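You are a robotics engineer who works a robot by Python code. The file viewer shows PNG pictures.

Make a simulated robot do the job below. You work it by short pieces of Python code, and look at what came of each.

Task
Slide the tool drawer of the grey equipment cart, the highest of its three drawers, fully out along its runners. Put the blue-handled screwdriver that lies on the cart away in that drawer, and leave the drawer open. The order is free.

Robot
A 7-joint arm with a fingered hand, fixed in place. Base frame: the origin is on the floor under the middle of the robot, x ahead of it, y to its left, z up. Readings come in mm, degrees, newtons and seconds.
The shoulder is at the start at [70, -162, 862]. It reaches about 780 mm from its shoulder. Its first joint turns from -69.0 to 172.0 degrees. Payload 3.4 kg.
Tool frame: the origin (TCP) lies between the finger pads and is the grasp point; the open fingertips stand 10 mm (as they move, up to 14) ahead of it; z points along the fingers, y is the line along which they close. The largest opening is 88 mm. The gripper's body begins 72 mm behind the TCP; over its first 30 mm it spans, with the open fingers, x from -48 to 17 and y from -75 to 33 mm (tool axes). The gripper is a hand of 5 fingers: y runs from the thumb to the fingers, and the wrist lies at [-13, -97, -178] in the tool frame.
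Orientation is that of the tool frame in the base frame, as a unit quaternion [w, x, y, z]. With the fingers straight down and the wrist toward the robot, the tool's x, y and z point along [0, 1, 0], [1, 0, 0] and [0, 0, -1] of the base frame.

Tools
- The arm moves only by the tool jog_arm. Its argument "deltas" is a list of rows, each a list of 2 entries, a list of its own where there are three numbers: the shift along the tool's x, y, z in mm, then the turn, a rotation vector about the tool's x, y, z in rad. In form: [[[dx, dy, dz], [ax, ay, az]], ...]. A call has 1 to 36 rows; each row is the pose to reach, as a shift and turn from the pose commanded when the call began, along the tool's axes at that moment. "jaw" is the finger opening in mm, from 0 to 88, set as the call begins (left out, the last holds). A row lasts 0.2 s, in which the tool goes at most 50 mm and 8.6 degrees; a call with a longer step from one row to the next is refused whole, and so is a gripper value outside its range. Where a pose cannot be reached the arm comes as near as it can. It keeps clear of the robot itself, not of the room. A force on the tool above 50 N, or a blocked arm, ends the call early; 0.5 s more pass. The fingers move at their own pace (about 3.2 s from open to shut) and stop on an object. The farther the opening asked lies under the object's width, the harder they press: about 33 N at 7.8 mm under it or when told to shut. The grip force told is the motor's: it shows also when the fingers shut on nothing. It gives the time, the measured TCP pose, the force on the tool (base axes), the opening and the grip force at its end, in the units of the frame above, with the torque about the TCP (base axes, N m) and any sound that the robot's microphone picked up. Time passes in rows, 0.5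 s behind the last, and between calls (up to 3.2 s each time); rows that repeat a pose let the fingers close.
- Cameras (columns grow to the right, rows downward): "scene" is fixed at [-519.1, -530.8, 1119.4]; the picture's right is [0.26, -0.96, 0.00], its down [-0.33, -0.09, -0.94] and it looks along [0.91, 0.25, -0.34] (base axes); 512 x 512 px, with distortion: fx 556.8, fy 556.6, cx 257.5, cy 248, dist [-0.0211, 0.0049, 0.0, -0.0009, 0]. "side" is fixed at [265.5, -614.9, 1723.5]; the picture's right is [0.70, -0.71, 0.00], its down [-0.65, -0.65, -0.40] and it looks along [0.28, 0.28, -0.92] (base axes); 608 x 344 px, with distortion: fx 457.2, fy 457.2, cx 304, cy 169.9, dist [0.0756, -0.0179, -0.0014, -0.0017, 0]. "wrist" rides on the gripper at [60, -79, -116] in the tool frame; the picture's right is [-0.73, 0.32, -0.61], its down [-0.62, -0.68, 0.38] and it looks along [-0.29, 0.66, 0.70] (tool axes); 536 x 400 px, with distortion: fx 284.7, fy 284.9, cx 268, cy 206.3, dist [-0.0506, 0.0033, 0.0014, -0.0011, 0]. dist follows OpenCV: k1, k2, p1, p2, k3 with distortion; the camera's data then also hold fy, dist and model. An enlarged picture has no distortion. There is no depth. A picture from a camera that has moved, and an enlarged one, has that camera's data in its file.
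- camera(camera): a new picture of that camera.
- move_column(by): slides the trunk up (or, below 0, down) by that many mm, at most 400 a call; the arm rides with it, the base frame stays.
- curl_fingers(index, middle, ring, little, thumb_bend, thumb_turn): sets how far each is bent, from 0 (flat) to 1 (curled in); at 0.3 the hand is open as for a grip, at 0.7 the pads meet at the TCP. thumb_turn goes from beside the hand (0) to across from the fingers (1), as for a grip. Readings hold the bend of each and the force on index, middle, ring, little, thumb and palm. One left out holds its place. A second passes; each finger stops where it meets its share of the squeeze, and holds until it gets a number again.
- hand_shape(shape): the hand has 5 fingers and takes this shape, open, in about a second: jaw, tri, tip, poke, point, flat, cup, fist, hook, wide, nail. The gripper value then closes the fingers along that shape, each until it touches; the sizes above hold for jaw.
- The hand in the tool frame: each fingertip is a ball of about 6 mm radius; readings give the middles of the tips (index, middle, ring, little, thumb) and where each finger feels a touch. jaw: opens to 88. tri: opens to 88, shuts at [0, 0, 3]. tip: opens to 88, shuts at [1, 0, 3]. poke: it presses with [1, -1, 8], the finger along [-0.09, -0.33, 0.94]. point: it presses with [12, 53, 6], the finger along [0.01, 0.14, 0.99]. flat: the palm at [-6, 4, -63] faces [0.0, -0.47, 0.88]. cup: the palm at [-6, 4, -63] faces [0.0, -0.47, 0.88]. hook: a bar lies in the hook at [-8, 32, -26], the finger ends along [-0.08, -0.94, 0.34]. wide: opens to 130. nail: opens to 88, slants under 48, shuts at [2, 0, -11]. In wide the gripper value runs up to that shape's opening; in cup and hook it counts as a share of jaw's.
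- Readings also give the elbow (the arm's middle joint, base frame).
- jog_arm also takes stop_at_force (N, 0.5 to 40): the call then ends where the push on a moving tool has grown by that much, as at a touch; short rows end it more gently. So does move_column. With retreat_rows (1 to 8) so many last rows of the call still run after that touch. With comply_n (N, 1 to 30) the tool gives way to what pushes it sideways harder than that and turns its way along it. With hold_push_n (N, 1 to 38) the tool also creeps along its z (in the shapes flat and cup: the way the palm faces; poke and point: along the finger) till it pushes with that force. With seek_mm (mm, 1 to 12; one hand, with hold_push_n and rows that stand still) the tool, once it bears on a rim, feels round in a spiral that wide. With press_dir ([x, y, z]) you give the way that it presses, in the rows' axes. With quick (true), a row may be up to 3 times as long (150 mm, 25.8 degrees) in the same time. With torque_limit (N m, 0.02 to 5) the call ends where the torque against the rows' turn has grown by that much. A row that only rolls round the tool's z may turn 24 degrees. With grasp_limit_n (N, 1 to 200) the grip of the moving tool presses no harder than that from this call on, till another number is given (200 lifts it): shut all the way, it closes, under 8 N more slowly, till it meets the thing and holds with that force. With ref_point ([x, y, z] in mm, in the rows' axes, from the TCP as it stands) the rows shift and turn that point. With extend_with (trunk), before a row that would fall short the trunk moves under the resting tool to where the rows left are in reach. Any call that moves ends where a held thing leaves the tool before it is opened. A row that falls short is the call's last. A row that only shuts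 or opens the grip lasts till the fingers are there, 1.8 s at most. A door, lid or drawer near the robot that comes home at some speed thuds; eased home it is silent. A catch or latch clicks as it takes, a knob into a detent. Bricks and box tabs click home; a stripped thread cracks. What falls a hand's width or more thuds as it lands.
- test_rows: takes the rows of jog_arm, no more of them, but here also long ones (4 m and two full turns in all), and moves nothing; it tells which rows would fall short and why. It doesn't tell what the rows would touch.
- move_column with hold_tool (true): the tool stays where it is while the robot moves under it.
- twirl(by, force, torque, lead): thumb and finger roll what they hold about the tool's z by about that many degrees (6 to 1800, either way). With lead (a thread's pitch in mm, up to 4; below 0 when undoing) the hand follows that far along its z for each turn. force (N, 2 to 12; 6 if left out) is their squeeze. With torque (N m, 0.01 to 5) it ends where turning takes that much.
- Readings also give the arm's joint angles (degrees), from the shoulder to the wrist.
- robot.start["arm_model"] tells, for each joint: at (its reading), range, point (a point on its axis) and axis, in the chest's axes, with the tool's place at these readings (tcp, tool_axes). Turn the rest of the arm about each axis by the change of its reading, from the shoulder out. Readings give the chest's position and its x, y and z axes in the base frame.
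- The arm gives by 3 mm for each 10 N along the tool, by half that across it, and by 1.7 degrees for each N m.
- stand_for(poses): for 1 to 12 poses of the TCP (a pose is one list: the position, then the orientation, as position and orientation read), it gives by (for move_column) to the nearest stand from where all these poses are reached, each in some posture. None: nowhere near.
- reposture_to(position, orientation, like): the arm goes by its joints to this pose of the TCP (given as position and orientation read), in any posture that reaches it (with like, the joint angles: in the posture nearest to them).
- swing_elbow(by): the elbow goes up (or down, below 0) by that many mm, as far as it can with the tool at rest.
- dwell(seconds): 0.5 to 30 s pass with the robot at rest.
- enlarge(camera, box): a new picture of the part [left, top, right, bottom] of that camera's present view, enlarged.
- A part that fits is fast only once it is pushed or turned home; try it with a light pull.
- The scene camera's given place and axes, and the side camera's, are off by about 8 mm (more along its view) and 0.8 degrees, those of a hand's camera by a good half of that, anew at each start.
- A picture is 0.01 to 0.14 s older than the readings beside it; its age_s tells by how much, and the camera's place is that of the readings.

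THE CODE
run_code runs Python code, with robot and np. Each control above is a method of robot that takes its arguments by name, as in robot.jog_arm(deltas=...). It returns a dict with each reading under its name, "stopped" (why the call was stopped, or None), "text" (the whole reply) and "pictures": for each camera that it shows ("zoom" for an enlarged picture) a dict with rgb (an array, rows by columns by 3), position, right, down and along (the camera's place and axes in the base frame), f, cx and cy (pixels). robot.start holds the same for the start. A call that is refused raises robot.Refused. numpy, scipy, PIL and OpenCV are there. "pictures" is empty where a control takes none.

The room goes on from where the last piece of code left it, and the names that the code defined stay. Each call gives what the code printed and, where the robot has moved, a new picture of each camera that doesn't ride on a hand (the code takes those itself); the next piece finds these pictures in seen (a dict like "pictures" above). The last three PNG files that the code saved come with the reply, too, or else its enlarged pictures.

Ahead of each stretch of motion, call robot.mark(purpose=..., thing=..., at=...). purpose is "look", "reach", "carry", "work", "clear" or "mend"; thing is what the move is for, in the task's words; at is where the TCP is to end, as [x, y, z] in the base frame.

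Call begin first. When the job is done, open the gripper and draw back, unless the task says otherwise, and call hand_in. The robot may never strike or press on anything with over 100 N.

Request:
begin()

```text
The code runs in /workdir/runs/start0.
time: 0.0
position: [529.9, -135.4, 1056.3]
orientation: [-0.001, 0.707, 0.707, 0.001]
contact_force: [-0.3, 0.4, -0.1]
torque: [-0.01, 0.01, 0.02]
opening: 87.9
gripper_force: 0.0
shape: jaw
bend: [0.3, 0.3, 0.3, 0.3, 0.3, 0.97]
finger forces: [0.0, 0.0, 0.1, 0.0, 0.0, 0.1]
fingertips: [[4.6, 48.8, 2.2], [-9.2, 50.0, 2.7], [-23.1, 50.3, -0.5], [-36.3, 47.8, -16.7], [0.2, -50.0, 1.2]]
joint angles: [151.1, 21.6, -124.7, 60.7, -57.9, 80.8, -150.4]
elbow: [227.9, -251.9, 1111.8]
trunk travel left (down, up): [-348.0, 592.0]
chest position: [1.4, -1.5, 861.8]
chest axes: [[1.0, 0.0004, -0.0006], [-0.0004, 1.0, 0.0014], [0.0006, -0.0014, 1.0]]
at 0 s; pictures: scene, side
```

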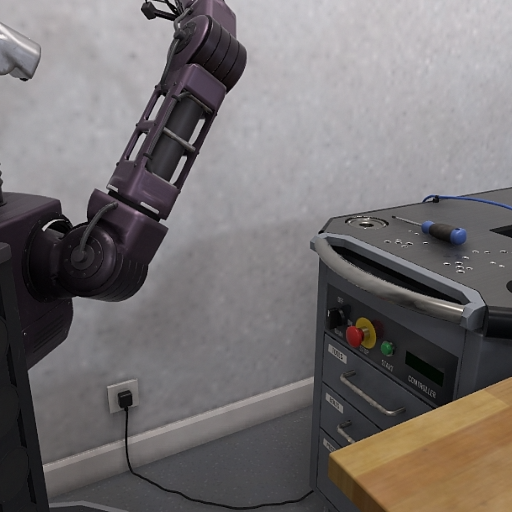

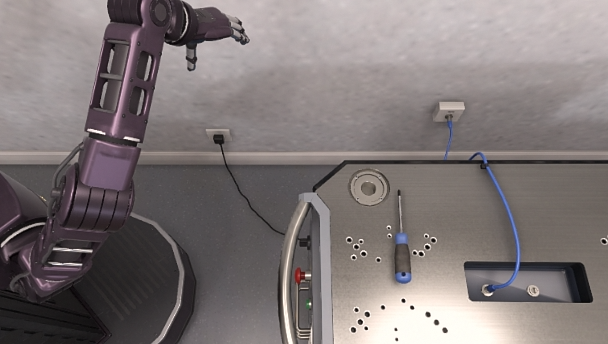

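```python
from PIL import Image
import json
s=robot.start
print(s.keys())
print(s['arm_model'])
for k,v in s['pictures'].items():
    print(k,{a:b for a,b in v.items() if a!='rgb'})
z1=robot.enlarge(camera='scene',box=[290,260,490,460])
z2=robot.enlarge(camera='side',box=[260,160,444,344])
w=robot.camera(camera='wrist')
print(w['text'])
Image.fromarray(z1['pictures']['zoom']['rgb']).save('a.png')
Image.fromarray(z2['pictures']['zoom']['rgb']).save('b.png')
Image.fromarray(w['pictures']['wrist']['rgb']).save('c.png')
for z in (z1,z2):
    print({a:b for a,b in z['pictures']['zoom'].items() if a!='rgb'}, z['pictures']['zoom']['rgb'].shape)
print({a:b for a,b in w['pictures']['wrist'].items() if a!='rgb'})
```

```text
dict_keys(['stopped', 'text', 'time', 'position', 'orientation', 'contact_force', 'torque', 'opening', 'gripper_force', 'shape', 'bend', 'finger forces', 'fingertips', 'joint angles', 'elbow', 'trunk travel left (down, up)', 'chest position', 'chest axes', 'pictures', 'arm_model'])
{'at': [151.1, 21.6, -124.71, 60.75, -57.93, 80.79, -150.39], 'range': [[-66.0, 170.0], [-23.0, 147.0], [-147.0, 147.0], [2.0, 144.0], [-164.0, 164.0], [-81.0, 81.0], [-172.0, 172.0]], 'point': [[69.4, -93.9, 0.2], [69.4, -160.5, 0.3], [111.0, -194.5, 75.8], [226.5, -252.0, 251.7], [294.0, -231.1, 304.6], [432.8, -144.5, 373.6], [465.9, -144.6, 329.7]], 'axis': [[0.0, -1.0, 0.0014], [0.8758, -0.0007, -0.4828], [0.4489, -0.3669, 0.8148], [-0.6188, 0.5302, 0.5797], [0.7818, 0.4876, 0.3887], [-0.3934, 0.8693, -0.2992], [0.6026, -0.002, -0.798]], 'slides': [False, False, False, False, False, False, False], 'tcp': [529.9, -132.3, 195.8], 'tool_axes': [[0.001, 1.0, -0.0017], [1.0, -0.001, 0.001], [0.001, -0.0017, -1.0]]}
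scene {'position': array([-519.1, -530.8, 1119.4]), 'right': array([ 0.2635, -0.9647,  0.    ]), 'down': array([-0.3268, -0.0893, -0.9409]), 'along': array([ 0.9076,  0.2479, -0.3387]), 'f': 556.8, 'cx': 257.5, 'cy': 248.0, 'fy': 556.6, 'dist': array([-0.0211,  0.0049,  0.    , -0.0009,  0.    ]), 'model': 'radial', 'age_s': 0.098}
wrist {'position': array([ 452.7,  -75.1, 1172.9]), 'right': array([ 0.3236, -0.7269,  0.6056]), 'down': array([-0.6815, -0.6231, -0.3838]), 'along': array([ 0.6564, -0.2886, -0.697 ]), 'f': 284.7, 'cx': 268.0, 'cy': 206.3, 'fy': 284.9, 'dist': array([-0.0506,  0.0033,  0.0014, -0.0011,  0.    ]), 'model': 'radial', 'age_s': 0.035}
side {'position': array([ 265.5, -614.9, 1723.5]), 'right': array([ 0.7033, -0.7109,  0.    ]), 'down': array([-0.6529, -0.6459, -0.3958]), 'along': array([ 0.2814,  0.2783, -0.9183]), 'f': 457.2, 'cx': 304.0, 'cy': 169.9, 'fy': 457.2, 'dist': array([ 0.0756, -0.0179, -0.0014, -0.0017,  0.    ]), 'model': 'radial', 'age_s': 0.095}
taken
{'position': array([-519.1, -530.8, 1119.4]), 'right': array([ 0.2635, -0.9647,  0.    ]), 'down': array([-0.3268, -0.0893, -0.9409]), 'along': array([ 0.9076,  0.2479, -0.3387]), 'f': 1412.3, 'cx': -82.6, 'cy': -30.2, 'age_s': 0.098} (512, 512, 3)
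{'position': array([ 265.5, -614.9, 1723.5]), 'right': array([ 0.7033, -0.7109,  0.    ]), 'down': array([-0.6529, -0.6459, -0.3958]), 'along': array([ 0.2814,  0.2783, -0.9183]), 'f': 866.5, 'cx': 213.6, 'cy': 18.5, 'age_s': 0.095} (346, 608, 3)
{'position': array([ 452.7,  -75.1, 1172.9]), 'right': array([ 0.3236, -0.7269,  0.6056]), 'down': array([-0.6815, -0.6231, -0.3838]), 'along': array([ 0.6564, -0.2886, -0.697 ]), 'f': 284.7, 'cx': 268.0, 'cy': 206.3, 'fy': 284.9, 'dist': array([-0.0506,  0.0033,  0.0014, -0.0011,  0.    ]), 'model': 'radial', 'age_s': 0.035}
at 0 s; pictures: a.png, b.png, c.png
```

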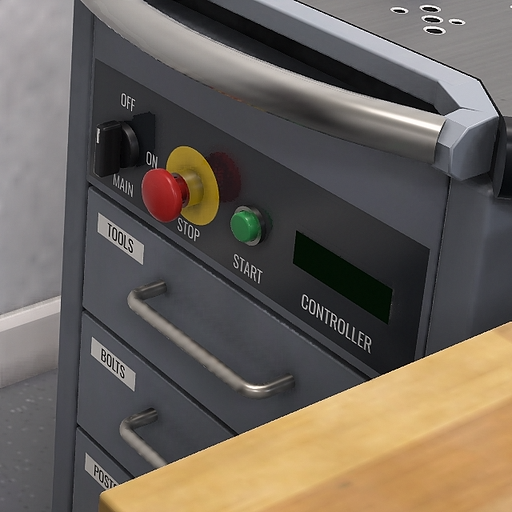

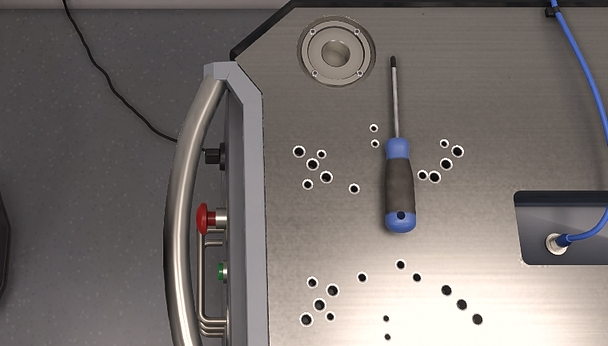

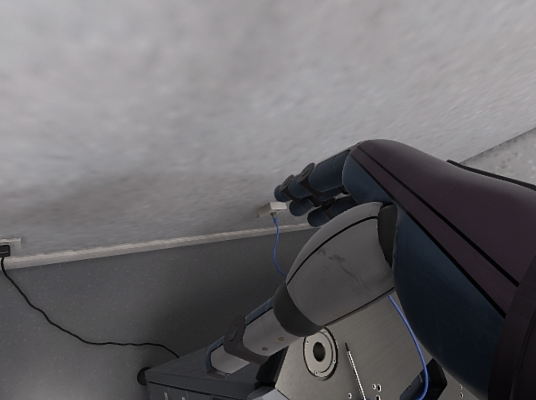

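```python
import cv2
def zoom(cam,box,name=None):
    z=robot.enlarge(camera=cam,box=box)['pictures']['zoom']
    if name: Image.fromarray(z['rgb']).save(name)
    return z
def ray(p,uv):
    f=p['f'];fy=p.get('fy',f)
    if 'dist' in p:
        K=np.array([[f,0,p['cx']],[0,fy,p['cy']],[0,0,1.]])
        x,y=cv2.undistortPoints(np.array([[uv]],float),K,np.array(p['dist']))[0,0]
    else:
        x=(uv[0]-p['cx'])/f;y=(uv[1]-p['cy'])/fy
    d=np.array(p['along'])+x*np.array(p['right'])+y*np.array(p['down'])
    return np.array(p['position'],float),d/np.linalg.norm(d)
def tri(*rs):
    A=np.zeros((3,3));b=np.zeros(3)
    for o,d in rs:
        M=np.eye(3)-np.outer(d,d);A+=M;b+=M@o
    x=np.linalg.solve(A,b)
    return x,[np.linalg.norm(np.cross(x-o,d)) for o,d in rs]
def proj(p,X):
    X=np.atleast_2d(X)-p['position']
    x=X@p['right']/(X@p['along']);y=X@p['down']/(X@p['along'])
    if 'dist' in p:
        k1,k2,p1,p2,k3=p['dist'];r2=x*x+y*y
        q=1+k1*r2+k2*r2**2+k3*r2**3
        x,y=x*q+2*p1*x*y+p2*(r2+2*x*x),y*q+p1*(r2+2*y*y)+2*p2*x*y
    return np.c_[p['f']*x+p['cx'],p.get('fy',p['f'])*y+p['cy']]
def atz(r,z):
    o,d=r;return o+d*(z-o[2])/d[2]
zA=zoom('scene',[330,170,480,320],'a.png')
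zB=zoom('scene',[320,350,420,450],'b.png')
zC=zoom('side',[260,224,400,344],'c.png')
```

```text
at 0 s; pictures: a.png, b.png, c.png
```

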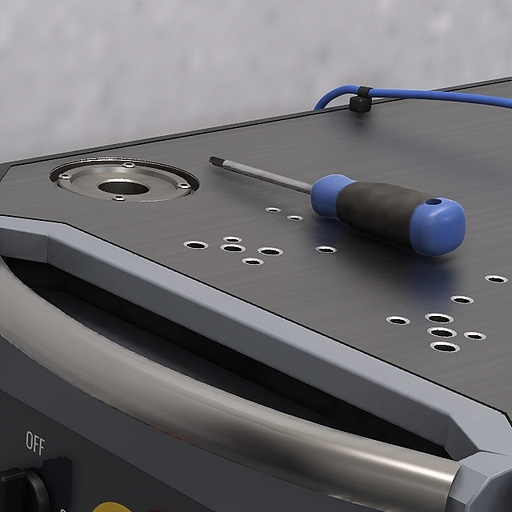

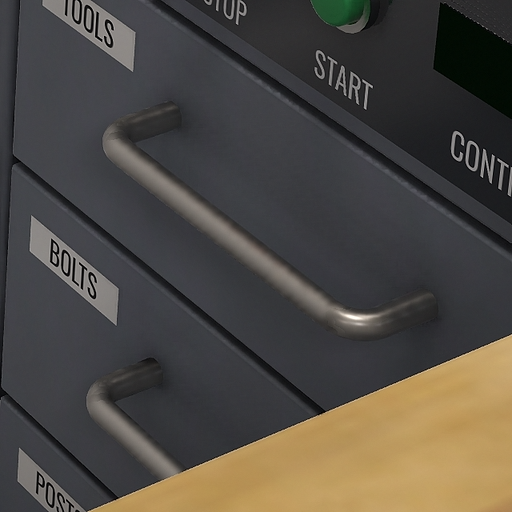

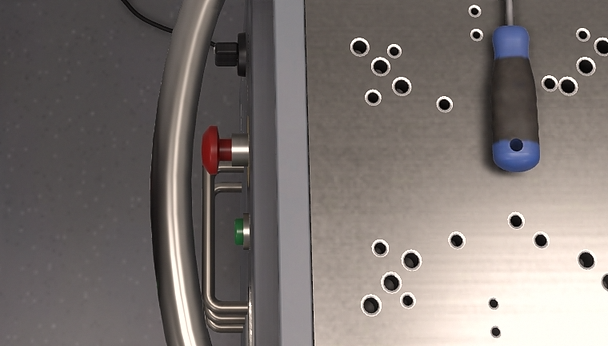

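```python
Z1=z1['pictures']['zoom'];Z2=z2['pictures']['zoom']
np.set_printoptions(precision=1,suppress=True)
pairs={
'h1':((zA,(196,244.5)),(zC,(359,47))),
'h2':((zA,(232,239.5)),(zC,(394,51))),
'h3':((zA,(233,248)),(zC,(380.5,66.5))),
'h4':((zA,(270,251.5)),(zC,(402,86.5))),
'h5':((zA,(253,261)),(zC,(373,97.5))),
'h6':((zA,(326,249.5)),(zC,(444.5,104))),
'h7':((zA,(273,209.5)),(zC,(474.5,11))),
'h8':((zA,(295,217.5)),(zC,(476,34.5))),
'g1':((zA,(398,320.5)),(zC,(380,248))),
'g2':((zA,(439,318)),(zC,(411.5,260))),
'g3':((zA,(442,332)),(zC,(391,282))),
'g4':((zA,(445,347)),(zC,(371,305))),
'g5':((zA,(475.5,336)),(zC,(407.5,300))),
'g6':((zA,(462,299.5)),(zC,(456.5,240.5))),
'g7':((zA,(496,279)),(zC,(516,221))),
'flange':((zA,(124,186)),(Z2,(336,52.5))),
'tip':((zA,(210,160)),(Z2,(393,57))),
'neck':((zA,(312,189)),(Z2,(397,138))),
'hanghole':((zA,(433,202)),(zC,(516,145))),
'red':((Z1,(158,196)),(zC,(205,150))),
'green':((Z1,(242,226)),(zC,(236,232))),
'hbaseR':((zB,(432,305)),(zC,(248,305))),
'hbaseL':((zB,(174,115)),(zC,(247,167))),
'hcornR':((zB,(345,322)),(zC,(211,302))),
}
P={}
for k,v in pairs.items():
    x,e=tri(*[ray(*a) for a in v]);P[k]=x;print(k,x,np.array(e))
zD=zoom('side',[280,260,350,344],'a.png')
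zE=zoom('side',[340,180,470,290],'b.png')
zF=zoom('wrist',[130,270,400,400],'c.png')
```

```text
h1 [ 508.6 -507.5  772.9] [1. 1.]
h2 [ 524.5 -527.1  772.3] [1.4 1.4]
h3 [ 509.  -528.   772.6] [1.3 1.3]
h4 [ 509.1 -548.4  772.3] [1.7 1.7]
h5 [ 488.3 -539.3  773.1] [1.4 1.4]
h6 [ 521.2 -578.5  772.2] [1.8 1.8]
h7 [ 589.  -549.   771.7] [1.7 1.7]
h8 [ 576.1 -561.5  771.9] [1.5 1.5]
g1 [ 414.6 -612.1  773.6] [2. 2.]
g2 [ 424.  -632.4  773.5] [2.3 2.3]
g3 [ 403.3 -632.3  773.9] [2.1 2.1]
g4 [ 382.8 -632.5  774.1] [2.2 2.2]
g5 [ 402.6 -647.9  773.8] [2.2 2.2]
g6 [ 455.5 -645.8  773.3] [2.4 2.4]
g7 [ 494.5 -666.2  772.6] [2.8 2.8]
flange [ 629.4 -457.8  766.7] [0.8 0.8]
tip [ 668.5 -509.1  776.2] [2.1 2.1]
neck [ 594.2 -572.9  784.4] [4.6 4.6]
hanghole [ 526.1 -632.4  802.9] [2.4 2.4]
red [ 394.7 -460.4  622.6] [0.1 0.1]
green [ 366.3 -522.5  623. ] [1.4 1.4]
hbaseR [ 339.7 -564.6  522.8] [0.6 0.6]
hbaseL [ 421.1 -475.4  531.3] [8.8 8.8]
hcornR [ 319.2 -538.3  524.6] [2.8 2.8]
at 0 s; pictures: a.png, b.png, c.png
```

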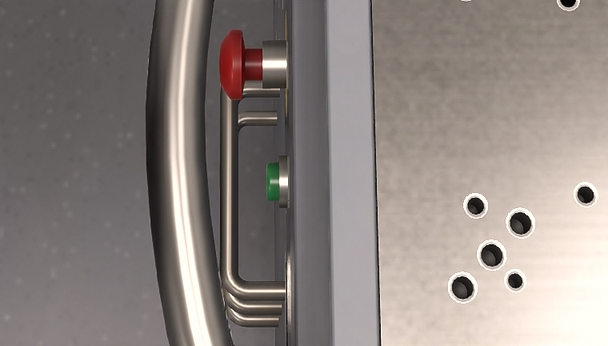

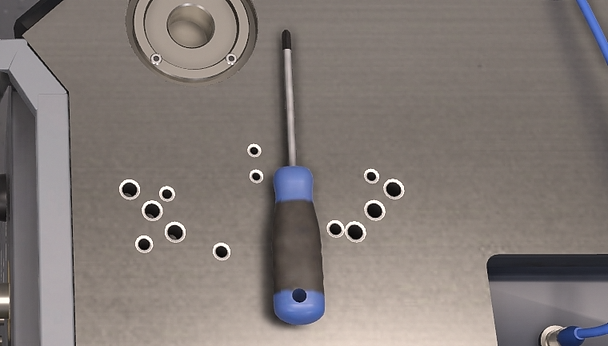

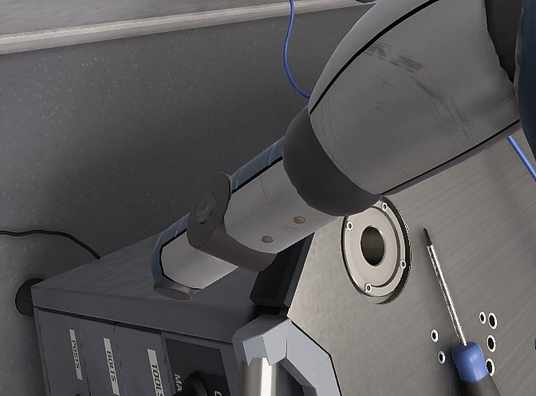

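```python
zG=zoom('side',[0,150,340,344],'a.png')
zH=zoom('scene',[0,170,342,512],'b.png')
zI=zoom('side',[150,0,280,80],'c.png')
```

```text
at 0 s; pictures: a.png, b.png, c.png
```

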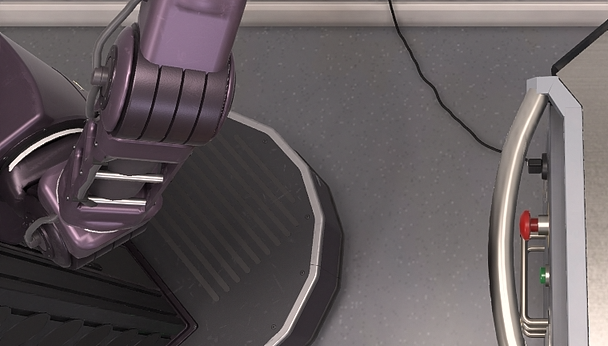

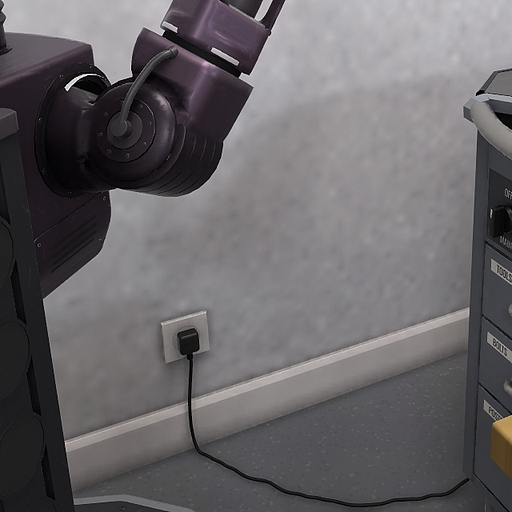

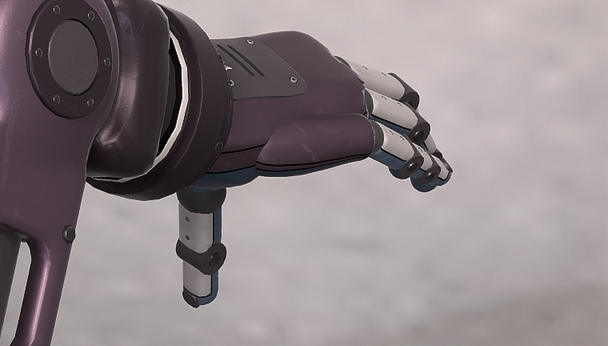

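```python
from scipy.spatial.transform import Rotation as Rot
from scipy.optimize import least_squares
def q2R(q): return Rot.from_quat([q[1],q[2],q[3],q[0]]).as_matrix()
def R2q(R):
    q=Rot.from_matrix(R).as_quat();return [float(q[3]),float(q[0]),float(q[1]),float(q[2])]
R0=q2R(s['orientation']);p0=np.array(s['position'])
tips=np.array(s['fingertips'])@R0.T+p0
print(proj(zI,tips))
def overlay(p,X,name,sc=2,col=(0,255,0)):
    im=cv2.resize(p['rgb'],None,fx=sc,fy=sc,interpolation=cv2.INTER_CUBIC).copy()
    for u in proj(p,X):
        if np.all(np.abs(u)<5000): cv2.circle(im,(int((u[0]+.5)*sc),int((u[1]+.5)*sc)),3,col,-1)
    Image.fromarray(im).save(name)
overlay(zI,tips,'a.png')
for z in (150,200,250,300):
    print(z,[atz(ray(zG,uv),z) for uv in [(195,326),(320,240),(290,335),(240,118)]])
# wall/floor line
print([atz(ray(s['pictures']['side'],uv),0) for uv in [(10,165),(150,165),(300,164)]])
print([atz(ray(zH,uv),0) for uv in [(72,490),(270,412),(468,338)]])
zJ=zoom('wrist',[290,325,390,400])
overlay(zJ,np.array([P[k] for k in ['tip','h7','h8','flange','neck']]),'b.png')
```

```text
[[392.  131.8]
 [416.4 149.6]
 [438.5 163. ]
 [451.5 158.8]
 [217.2 274.9]]
150 [array([ -93.9, -101.7,  150. ]), array([ 163. , -143.5,  150. ]), array([  17.5, -236. ,  150. ]), array([203.4, 156.8, 150. ])]
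200 [array([ -82.5, -118. ,  200. ]), array([ 166.2, -158.5,  200. ]), array([  25.3, -248.1,  200. ]), array([205.4, 132.3, 200. ])]
250 [array([ -71.1, -134.3,  250. ]), array([ 169.5, -173.5,  250. ]), array([  33.2, -260.1,  250. ]), array([207.4, 107.8, 250. ])]
300 [array([ -59.7, -150.6,  300. ]), array([ 172.7, -188.5,  300. ]), array([  41.1, -272.2,  300. ]), array([209.4,  83.3, 300. ])]
[array([-19.6, 758.3,   0. ]), array([366.7, 369.5,   0. ]), array([800.9, -62.2,   0. ])]
[array([449. , 309.1,   0. ]), array([731.8,  50.6,   0. ]), array([1084.7, -288.8,    0. ])]
at 0 s; pictures: a.png, b.png
```

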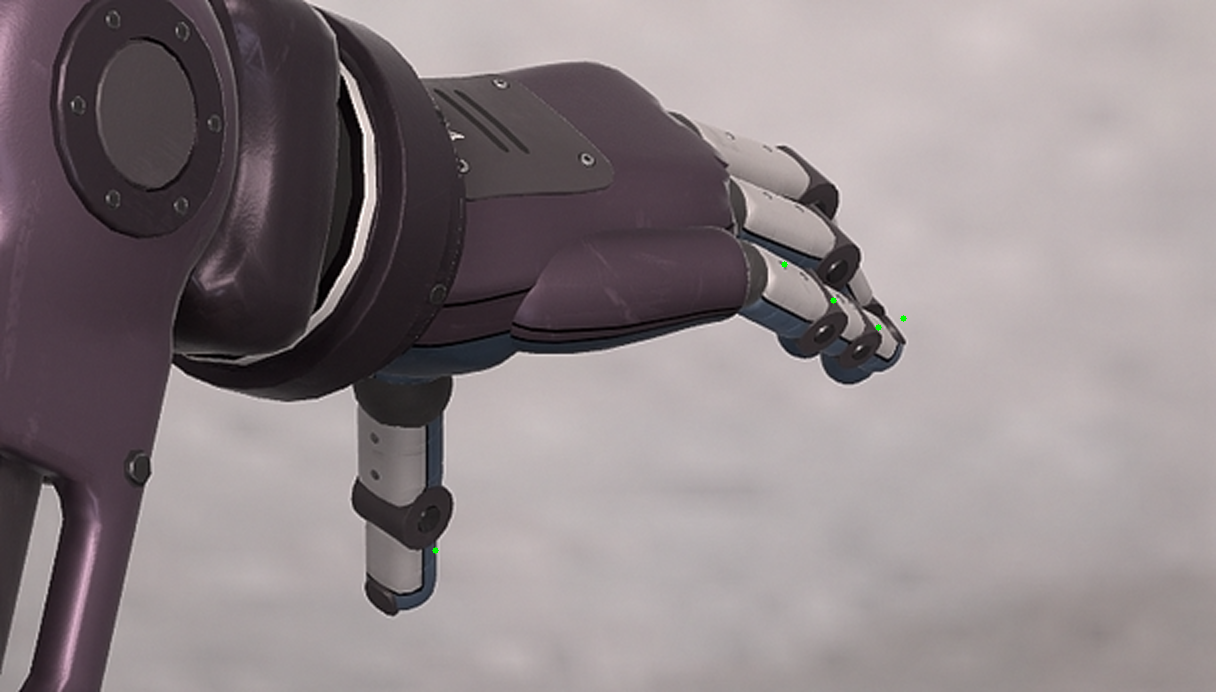

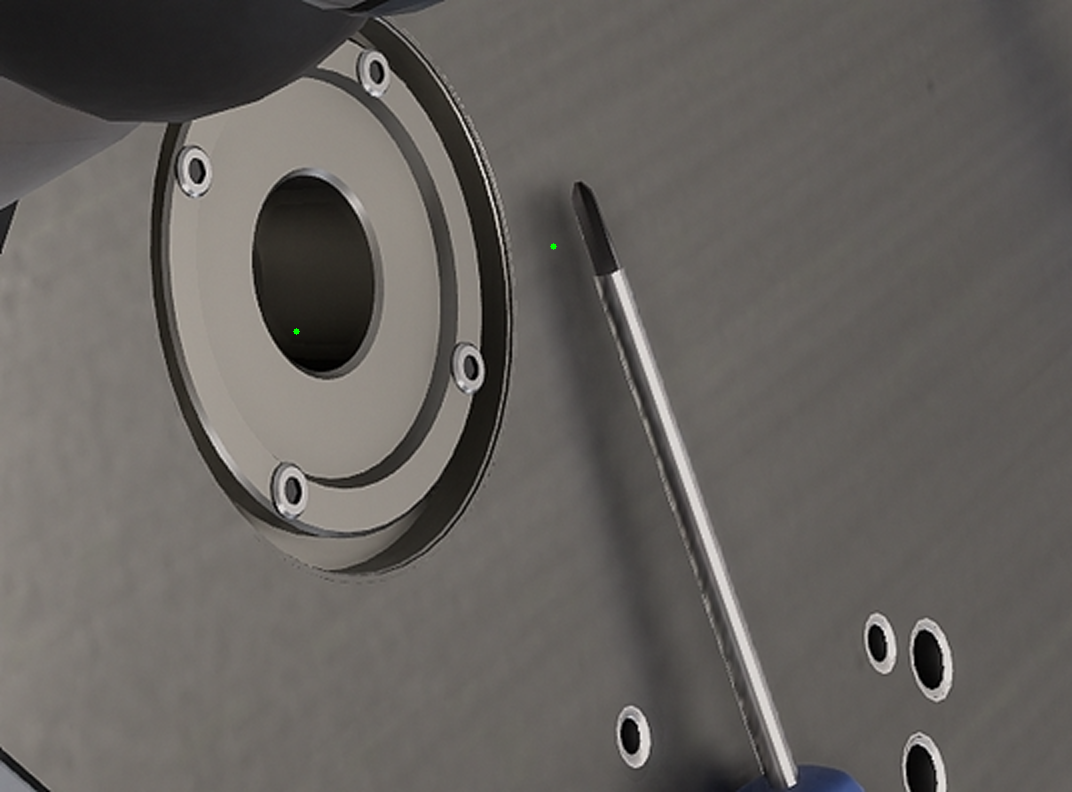

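```python
def save2(p,name,sc=2):
    im=cv2.resize(p['rgb'],None,fx=sc,fy=sc,interpolation=cv2.INTER_CUBIC);Image.fromarray(im).save(name)
zK=zoom('scene',[340,180,430,270]);save2(zK,'a.png')
zL=zoom('side',[335,160,455,260]);save2(zL,'b.png')
zM=zoom('scene',[305,320,405,420]);save2(zM,'c.png')
```

```text
at 0 s; pictures: a.png, b.png, c.png
```

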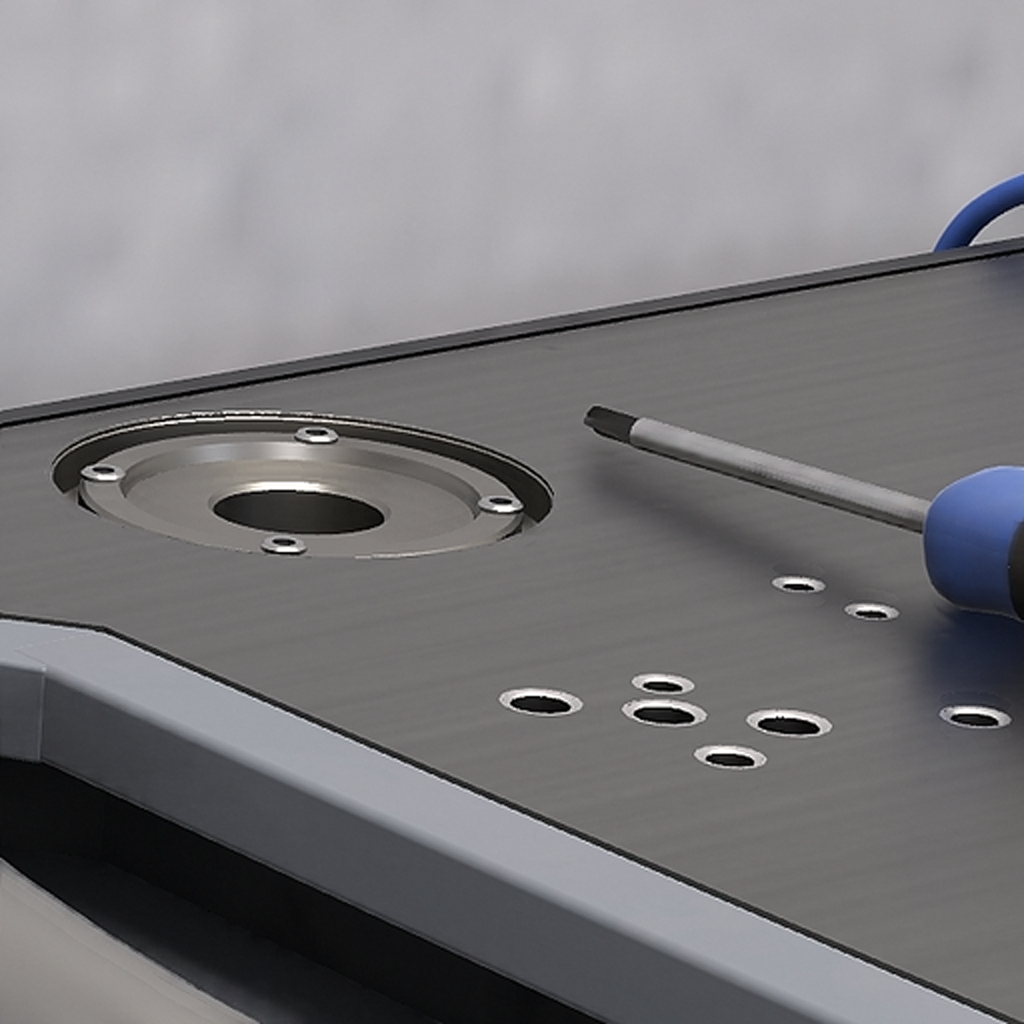

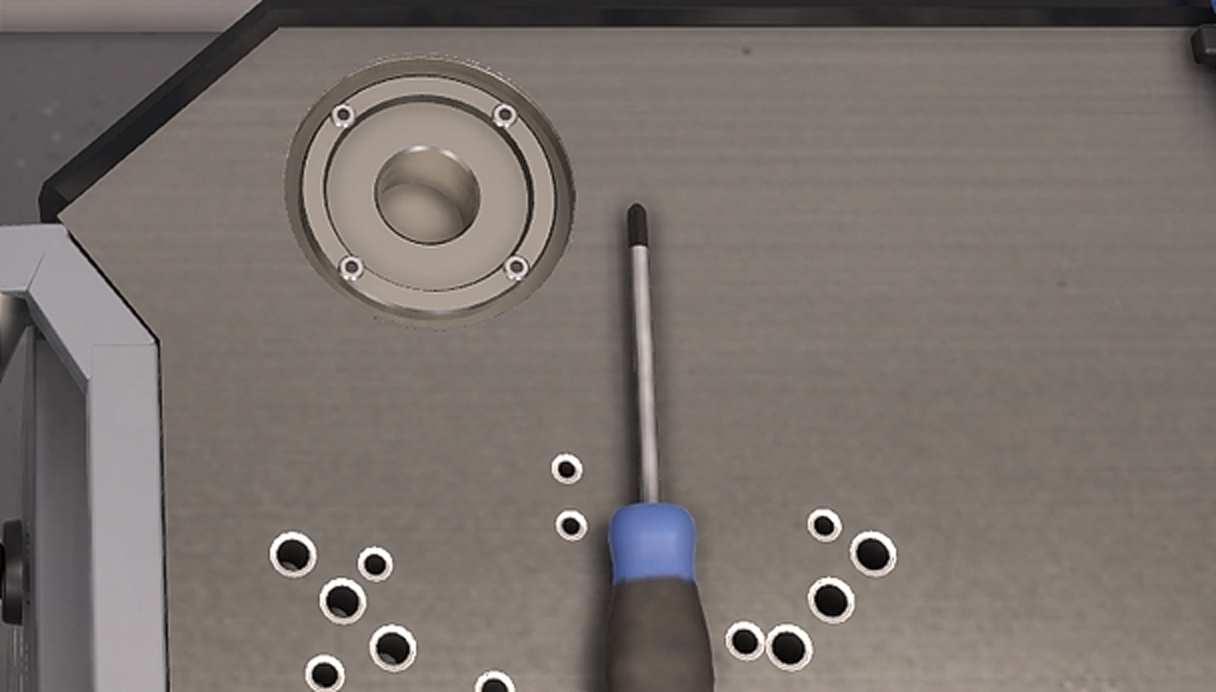

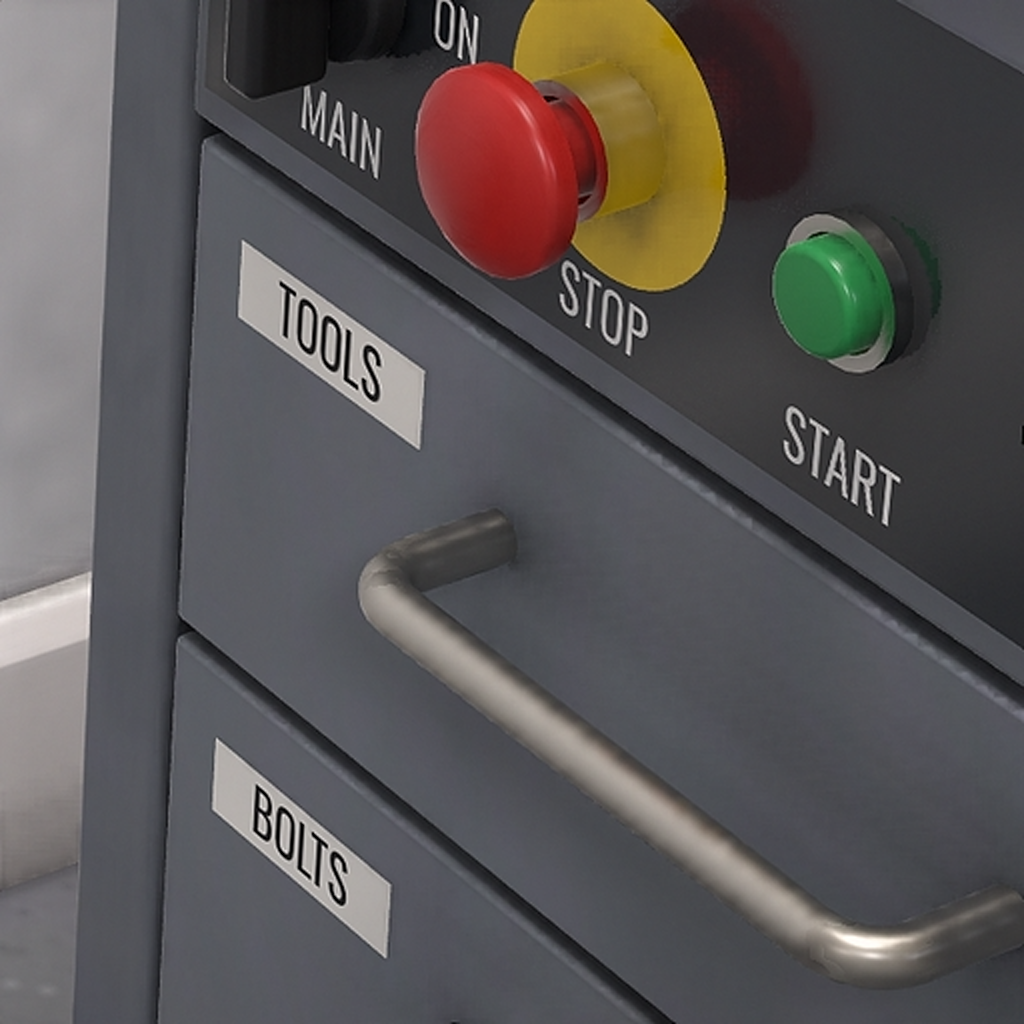

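```python
zN=zoom('wrist',[140,320,247,400]);save2(zN,'a.png')
save2(zF,'b.png')
zO=zoom('scene',[20,170,170,320]);save2(zO,'c.png')
```

```text
at 0 s; pictures: a.png, b.png, c.png
```

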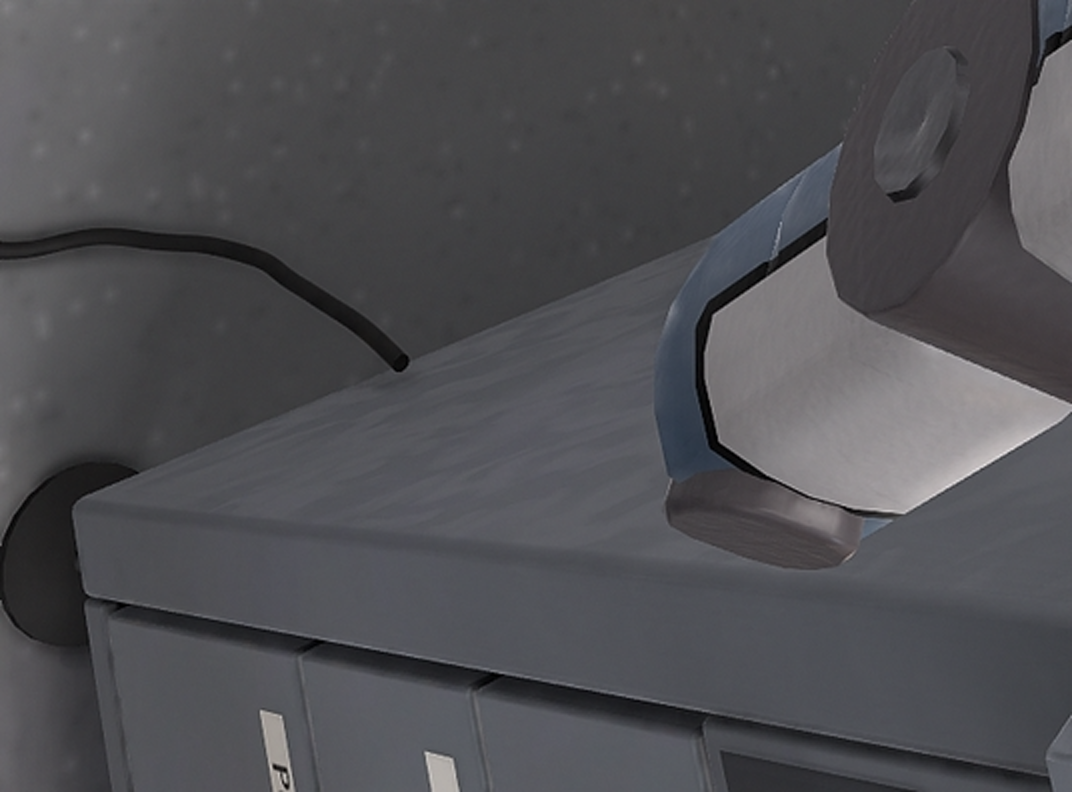

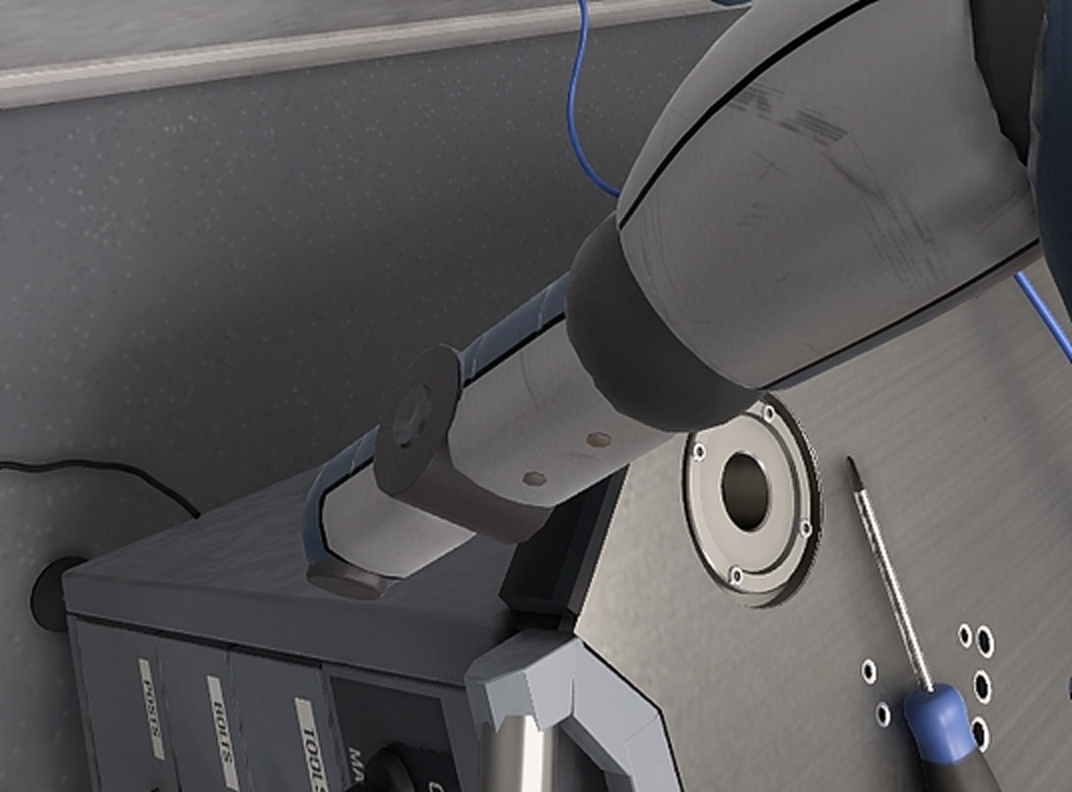

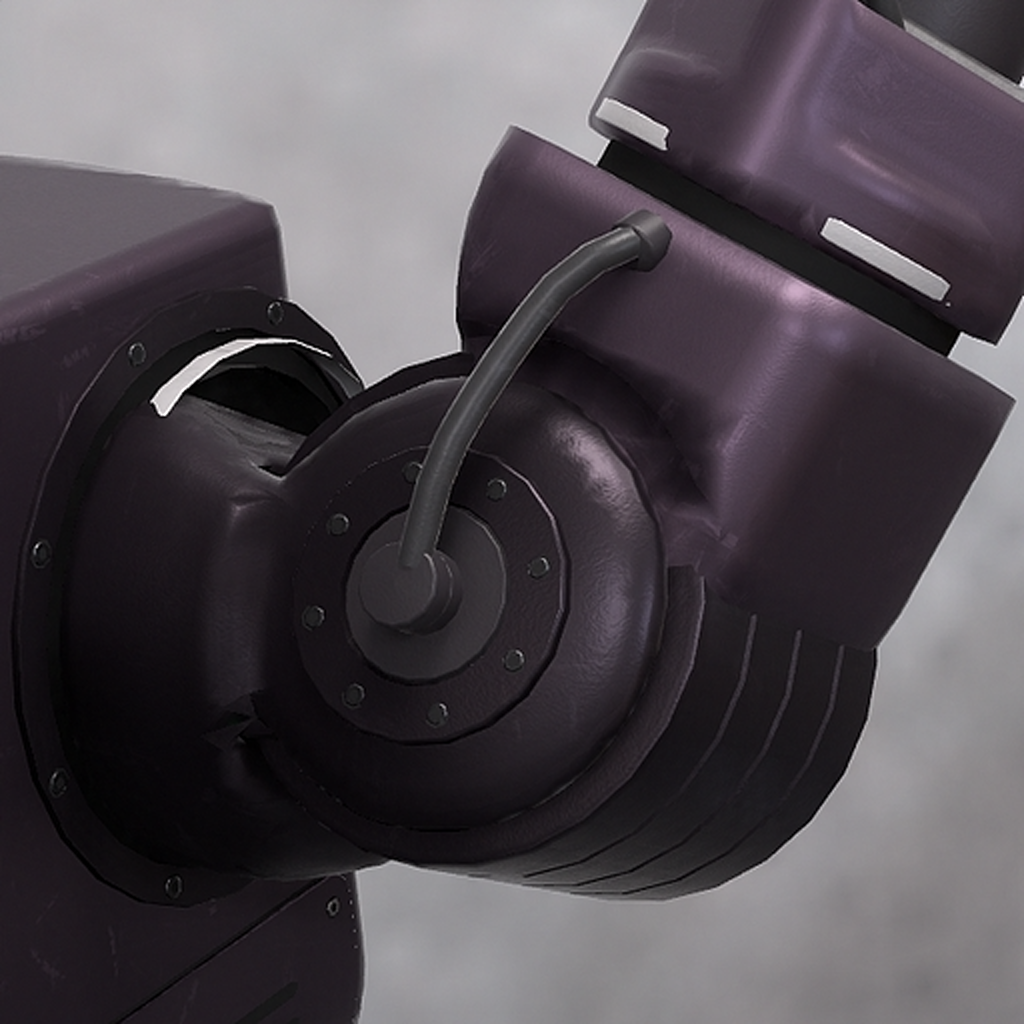

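```python
def h(u,v): return ((u+.5)/2-.5,(v+.5)/2-.5)
for p in (Z1,zA,zB,zH,zK,zM,zO): p['cam']='scene'
for p in (Z2,zC,zD,zE,zG,zI,zL): p['cam']='side'
for p in (zF,zJ,zN): p['cam']='wrist'
obs=[] # (name,pic,uv,sigma px)
for k in ['g1','g2','g3','g4','g5','g6','g7','h6']:
    for p,uv in pairs[k]: obs.append((k,p,uv,0.8))
def add(k,*a,sg=0.8):
    for p,uv in zip(a[::2],a[1::2]): obs.append((k,p,uv,sg))
add('h1',zK,h(541,701),zL,h(293,554))
add('h2',zK,h(663,684),zL,h(375,564))
add('h3',zK,h(664,712),zL,h(343,601))
add('h4',zK,h(789,723),zL,h(393,648))
add('h5',zK,h(730,757),zL,h(325,674))
add('h7',zK,h(798,584),zL,h(567,468),zJ,h(632,737))
add('h8',zK,h(871,611),zL,h(571,525),zF,h(883,714))
add('k1',zL,h(824,525),zJ,h(879,643))
add('k2',zL,h(873,553),zJ,h(931,659))
add('k3',zL,h(831,600),zF,h(983,687))
add('f1',zK,h(103,471),zL,h(343,115),zJ,h(196,171))
add('f2',zK,h(317,433),zL,h(505,115),zJ,h(376,72))
add('f3',zK,h(500,502),zL,h(516,267),zJ,h(470,368))
add('f4',zK,h(284,542),zL,h(351,268),zJ,h(292,491))
add('sdband',zK,h(634,433),zL,h(639,247),zJ,h(609,274),sg=1.5)
add('sdtip',zK,h(586,416),zL,h(636,205),zJ,h(578,182),sg=2)
add('c1',zK,h(105,629),zL,h(157,342),zF,h(662,709),sg=1.5)
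add('Ltl',zM,h(242,240),zF,h(310,699),sg=1)
add('Lbl',zM,h(238,317),zF,h(295,697),sg=1)
add('Btl',zM,h(216,738),zN,h(452,755),sg=1)
add('Bbl',zM,h(213,811),zN,h(424,751),sg=1)
add('Btr',zM,h(391,882),zF,h(239,790),sg=1)
add('Bbr',zM,h(387,958),zF,h(227,788),sg=1)
add('Dtl',zM,h(204,142),zN,h(698,728),sg=3)
add('sh',zO,h(426,592),sg=1.5)
add('j6',zI,h(143,119),sg=1.5)
add('thumb',zI,h(400,586),sg=4)
add('little',zI,h(882,348),sg=4)
add('hbR',zB,(431,305),zD,(286,290),sg=3)
am=s['arm_model'];C0=np.array(s['chest position']);CA=np.array(s['chest axes']).T
axp=[C0+CA@np.array(a) for a in am['point']];axd=[CA@np.array(a) for a in am['axis']]
cams=['scene','side','wrist']
def corr(p,c):
    q=dict(p);M=np.c_[p['right'],p['down'],p['along']]
    q['position']=np.array(p['position'])+M@c[:3]
    M2=M@Rot.from_rotvec(np.radians(c[3:])).as_matrix()
    q['right'],q['down'],q['along']=M2.T
    return q
fixed={'thumb':(tips[4],1.5),'little':(tips[3],1.5)}
online={'sh':(axp[1],axd[1],1.5),'j6':(axp[5],axd[5],2.5)}
topn=['g1','g2','g3','g4','g5','g6','g7','h1','h2','h3','h4','h5','h6','h7','h8','k1','k2','k3']
extra=[]
def BA():
    names=sorted({o[0] for o in obs})
    X0=[]
    for n in names:
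        rs=[ray(o[1],o[2]) for o in obs if o[0]==n]
        X0.append(fixed[n][0] if n in fixed else online[n][0] if n in online else tri(*rs)[0])
    def res(x):
        c={k:x[6*i:6*i+6] for i,k in enumerate(cams)};X=dict(zip(names,x[18:].reshape(-1,3)))
        r=[];cache={}
        for n,p,uv,sg in obs:
            if id(p) not in cache: cache[id(p)]=corr(p,c[p['cam']])
            r+=list((proj(cache[id(p)],X[n])[0]-uv)/sg)
        for k in cams:
            f=0.55 if k=='wrist' else 1
            r+=list(c[k]/(f*np.array([5,5,8,.5,.5,.5])))
        for n,(Y,sg) in fixed.items(): r+=list((X[n]-Y)/sg)
        for n,(o,d,sg) in online.items(): r+=list(np.cross(X[n]-o,d)/sg)
        zt=np.array([X[n][2] for n in topn]);r+=list((zt-zt.mean())/0.2)
        r+=list((X['Ltl']-X['Btl'])[:2]/.3)+[(X['Btl']-X['Btr'])[2]/.3]
        for f in extra: r+=list(f(X))
        return np.array(r)
    o=least_squares(res,np.r_[np.zeros(18),np.ravel(X0)],loss='soft_l1')
    c={k:o.x[6*i:6*i+6] for i,k in enumerate(cams)};X=dict(zip(names,o.x[18:].reshape(-1,3)))
    cov=np.linalg.inv(o.jac.T@o.jac);sd=dict(zip(names,np.sqrt(np.diag(cov))[18:].reshape(-1,3)))
    r=res(o.x);print('cost',o.cost,'big',[(obs[i//2][0],obs[i//2][1]['cam'],round(r[i],1)) for i in range(2*len(obs)) if abs(r[i])>2])
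    return c,X,sd
cc,X,sd=BA()
with np.printoptions(precision=2): print(cc)
for n in X: print(n,X[n],sd[n])
```

```text
cost 7.533126453434898 big []
{'scene': array([-4.94, -0.61, -7.44,  0.25,  0.27, -0.12]), 'side': array([ 1.3 , -3.12,  2.27,  0.34,  0.35, -0.17]), 'wrist': array([-0.51,  1.15,  0.85,  0.02, -0.02, -0.34])}
Bbl [ 511.8 -405.7  404.1] [3.3 2.8 3.7]
Bbr [ 468.6 -448.   405.3] [3.4 2.9 3.8]
Btl [ 512.3 -405.3  422.1] [3.2 2.7 3.6]
Btr [ 470.4 -447.6  422.2] [3.3 2.9 3.6]
Dtl [ 525.4 -395.2  556.9] [3.2 2.8 3.2]
Lbl [ 511.9 -405.5  524.4] [3.2 2.7 3.1]
Ltl [ 512.4 -405.4  542.2] [3.2 2.7 3. ]
c1 [ 541.3 -431.5  775.1] [2.9 2.6 2.2]
f1 [ 640.  -420.5  774.6] [3.1 2.6 2.3]
f2 [ 677.2 -457.9  774.5] [3.3 2.8 2.4]
f3 [ 639.8 -494.8  774.7] [3.2 2.9 2.3]
f4 [ 602.6 -457.7  774.7] [3.  2.7 2.3]
g1 [ 426.2 -612.9  775.4] [3.1 3.2 2.3]
g2 [ 435.5 -633.4  775.4] [3.1 3.3 2.3]
g3 [ 415.  -633.3  775.4] [3.1 3.3 2.3]
g4 [ 394.4 -633.4  775.4] [3.1 3.3 2.3]
g5 [ 414.1 -649.1  775.4] [3.2 3.4 2.3]
g6 [ 467.  -646.9  775.4] [3.2 3.4 2.3]
g7 [ 505.9 -667.5  775.4] [3.3 3.5 2.3]
h1 [ 520.6 -507.7  775.4] [2.9 2.9 2.3]
h2 [ 535.9 -527.5  775.4] [3.  2.9 2.3]
h3 [ 520.5 -528.2  775.4] [3.  2.9 2.3]
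h4 [ 520.4 -548.7  775.4] [3.  3.  2.3]
h5 [ 500.  -539.4  775.4] [3.  3.  2.3]
h6 [ 532.5 -579.2  775.3] [3.2 3.1 2.3]
h7 [ 600.2 -549.4  775.4] [3.2 3.  2.3]
h8 [ 587.6 -562.1  775.4] [3.2 3.1 2.3]
hbR [ 353.2 -565.7  517.8] [4.4 3.4 4. ]
j6 [ 447.2 -176.  1244.3] [1.6 3.2 2.8]
k1 [ 642.5 -617.3  775.3] [3.5 3.4 2.3]
k2 [ 646.2 -633.6  775.4] [3.6 3.4 2.3]
k3 [ 625.5 -633.7  775.4] [3.5 3.4 2.3]
little [ 578.5 -171.9 1073.1] [1.5 1.4 1.4]
sdband [ 668.1 -518.5  782.4] [3.4 3.1 2.5]
sdtip [ 680.7 -508.6  781. ] [3.5 3.  2.5]
sh [  23.9 -162.   888. ] [5.3 1.5 2.9]
thumb [ 479.5 -135.1 1055. ] [1.4 1.4 1.4]
at 0 s; pictures: none, as the robot has not moved
```

```python
yaw=np.radians(-45.1)
U=np.array([np.cos(yaw),np.sin(yaw),0]);T=np.array([-np.sin(yaw),np.cos(yaw),0]);UP=np.array([0,0,1.])
CF=np.c_[U,T,UP]
def c2b(v): return np.array(v,float)@CF.T
def b2c(v): return np.array(v,float)@CF
def C(p): return corr(p,cc[p['cam']])
def atu(r,u):
    o,d=r;return b2c(o+d*(u-o@U)/(d@U))
for n in ['Ltl','Btr','Dtl','hbR','c1','sdtip','sdband','h3','g3','k3']: print(n,b2c(X[n]))
uf=649
for n,p,uv in [('hbL',zM,h(506,535)),('hbR',zB,(431,305)),('yellow',zM,h(620,132)),('Dtl',zM,h(204,142)),('Dbl',zM,h(180,612)),('Dtopright',Z1,(368,379)),('panelTR',Z1,(429,249)),('panelTL',Z1,(96,58))]:
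    print(n,atu(ray(C(p),uv),uf))
for n,p,uv,z in [('bar',zD,(229,200),518),('bar2',zD,(227,110),518),('legR',zD,(265,290),518),('barL',zD,(223,200),518),('barR',zD,(235.5,200),518),('red',zD,(220,65),620),('redtop',zD,(236,30),620),('redbot',zD,(236,100),620),('green',zD,(266,182),620),('pushbar out',zD,(146,130),745),('pushbar in',zD,(205,130),745),('topedge',zD,(332,130),775)]:
    print(n,b2c(atz(ray(C(p),uv),z)))
for uu in (611,613,615): print(atu(ray(C(zM),h(480,668)),uu),atu(ray(C(zM),h(740,878)),uu))
print(b2c(tri(ray(C(Z1),(440,135)),ray(C(Z1),(440,135.1)))[0]))
print([atu(ray(C(Z1),(215,62)),uu) for uu in (570,580)])
```

```text
Ltl [648.8  76.8 542.2]
Btr [649.1  17.2 422.2]
Dtl [650.8  93.2 556.9]
hbR [ 650.  -149.2  517.8]
c1 [687.7  78.8 775.1]
sdtip [840.7 123.2 781. ]
sdband [838.8 107.3 782.4]
h3 [741.5  -4.1 775.4]
g3 [ 741.6 -153.1  775.4]
k3 [890.4  -4.2 775.4]
hbL [649.  -10.4 519.6]
hbR [ 649.  -150.5  518.9]
yellow [649.  -33.9 618.9]
Dtl [649.   91.3 558. ]
Dbl [649.   91.5 444.8]
Dtopright [ 649.  -215.2  561.3]
panelTR [ 649.  -247.6  675.3]
panelTL [649.   90.2 676. ]
bar [615.5 -96.9 518. ]
bar2 [614.1 -43.1 518. ]
legR [ 637.1 -148.8  518. ]
barL [611.9 -96.9 518. ]
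barR [619.5 -96.9 518. ]
red [610.9 -34.7 620. ]
redtop [620.  -14.7 620. ]
redbot [620.1 -54.4 620. ]
green [636.9 -99.5 620. ]
pushbar out [575.5 -90.4 745. ]
pushbar in [605.1 -90.5 745. ]
topedge [667.3 -95.3 775. ]
[611. -49. 524.] [ 611.  -121.1  522.4]
[613.  -46.7 522. ] [ 613.  -119.   520.4]
[615.  -44.5 520. ] [ 615.  -117.   518.4]
[   1.9 -745.8 1122.5]
[array([ 570. , -132.7,  772.7]), array([ 580. , -121.9,  766.6])]
at 0 s; pictures: none, as the robot has not moved
```

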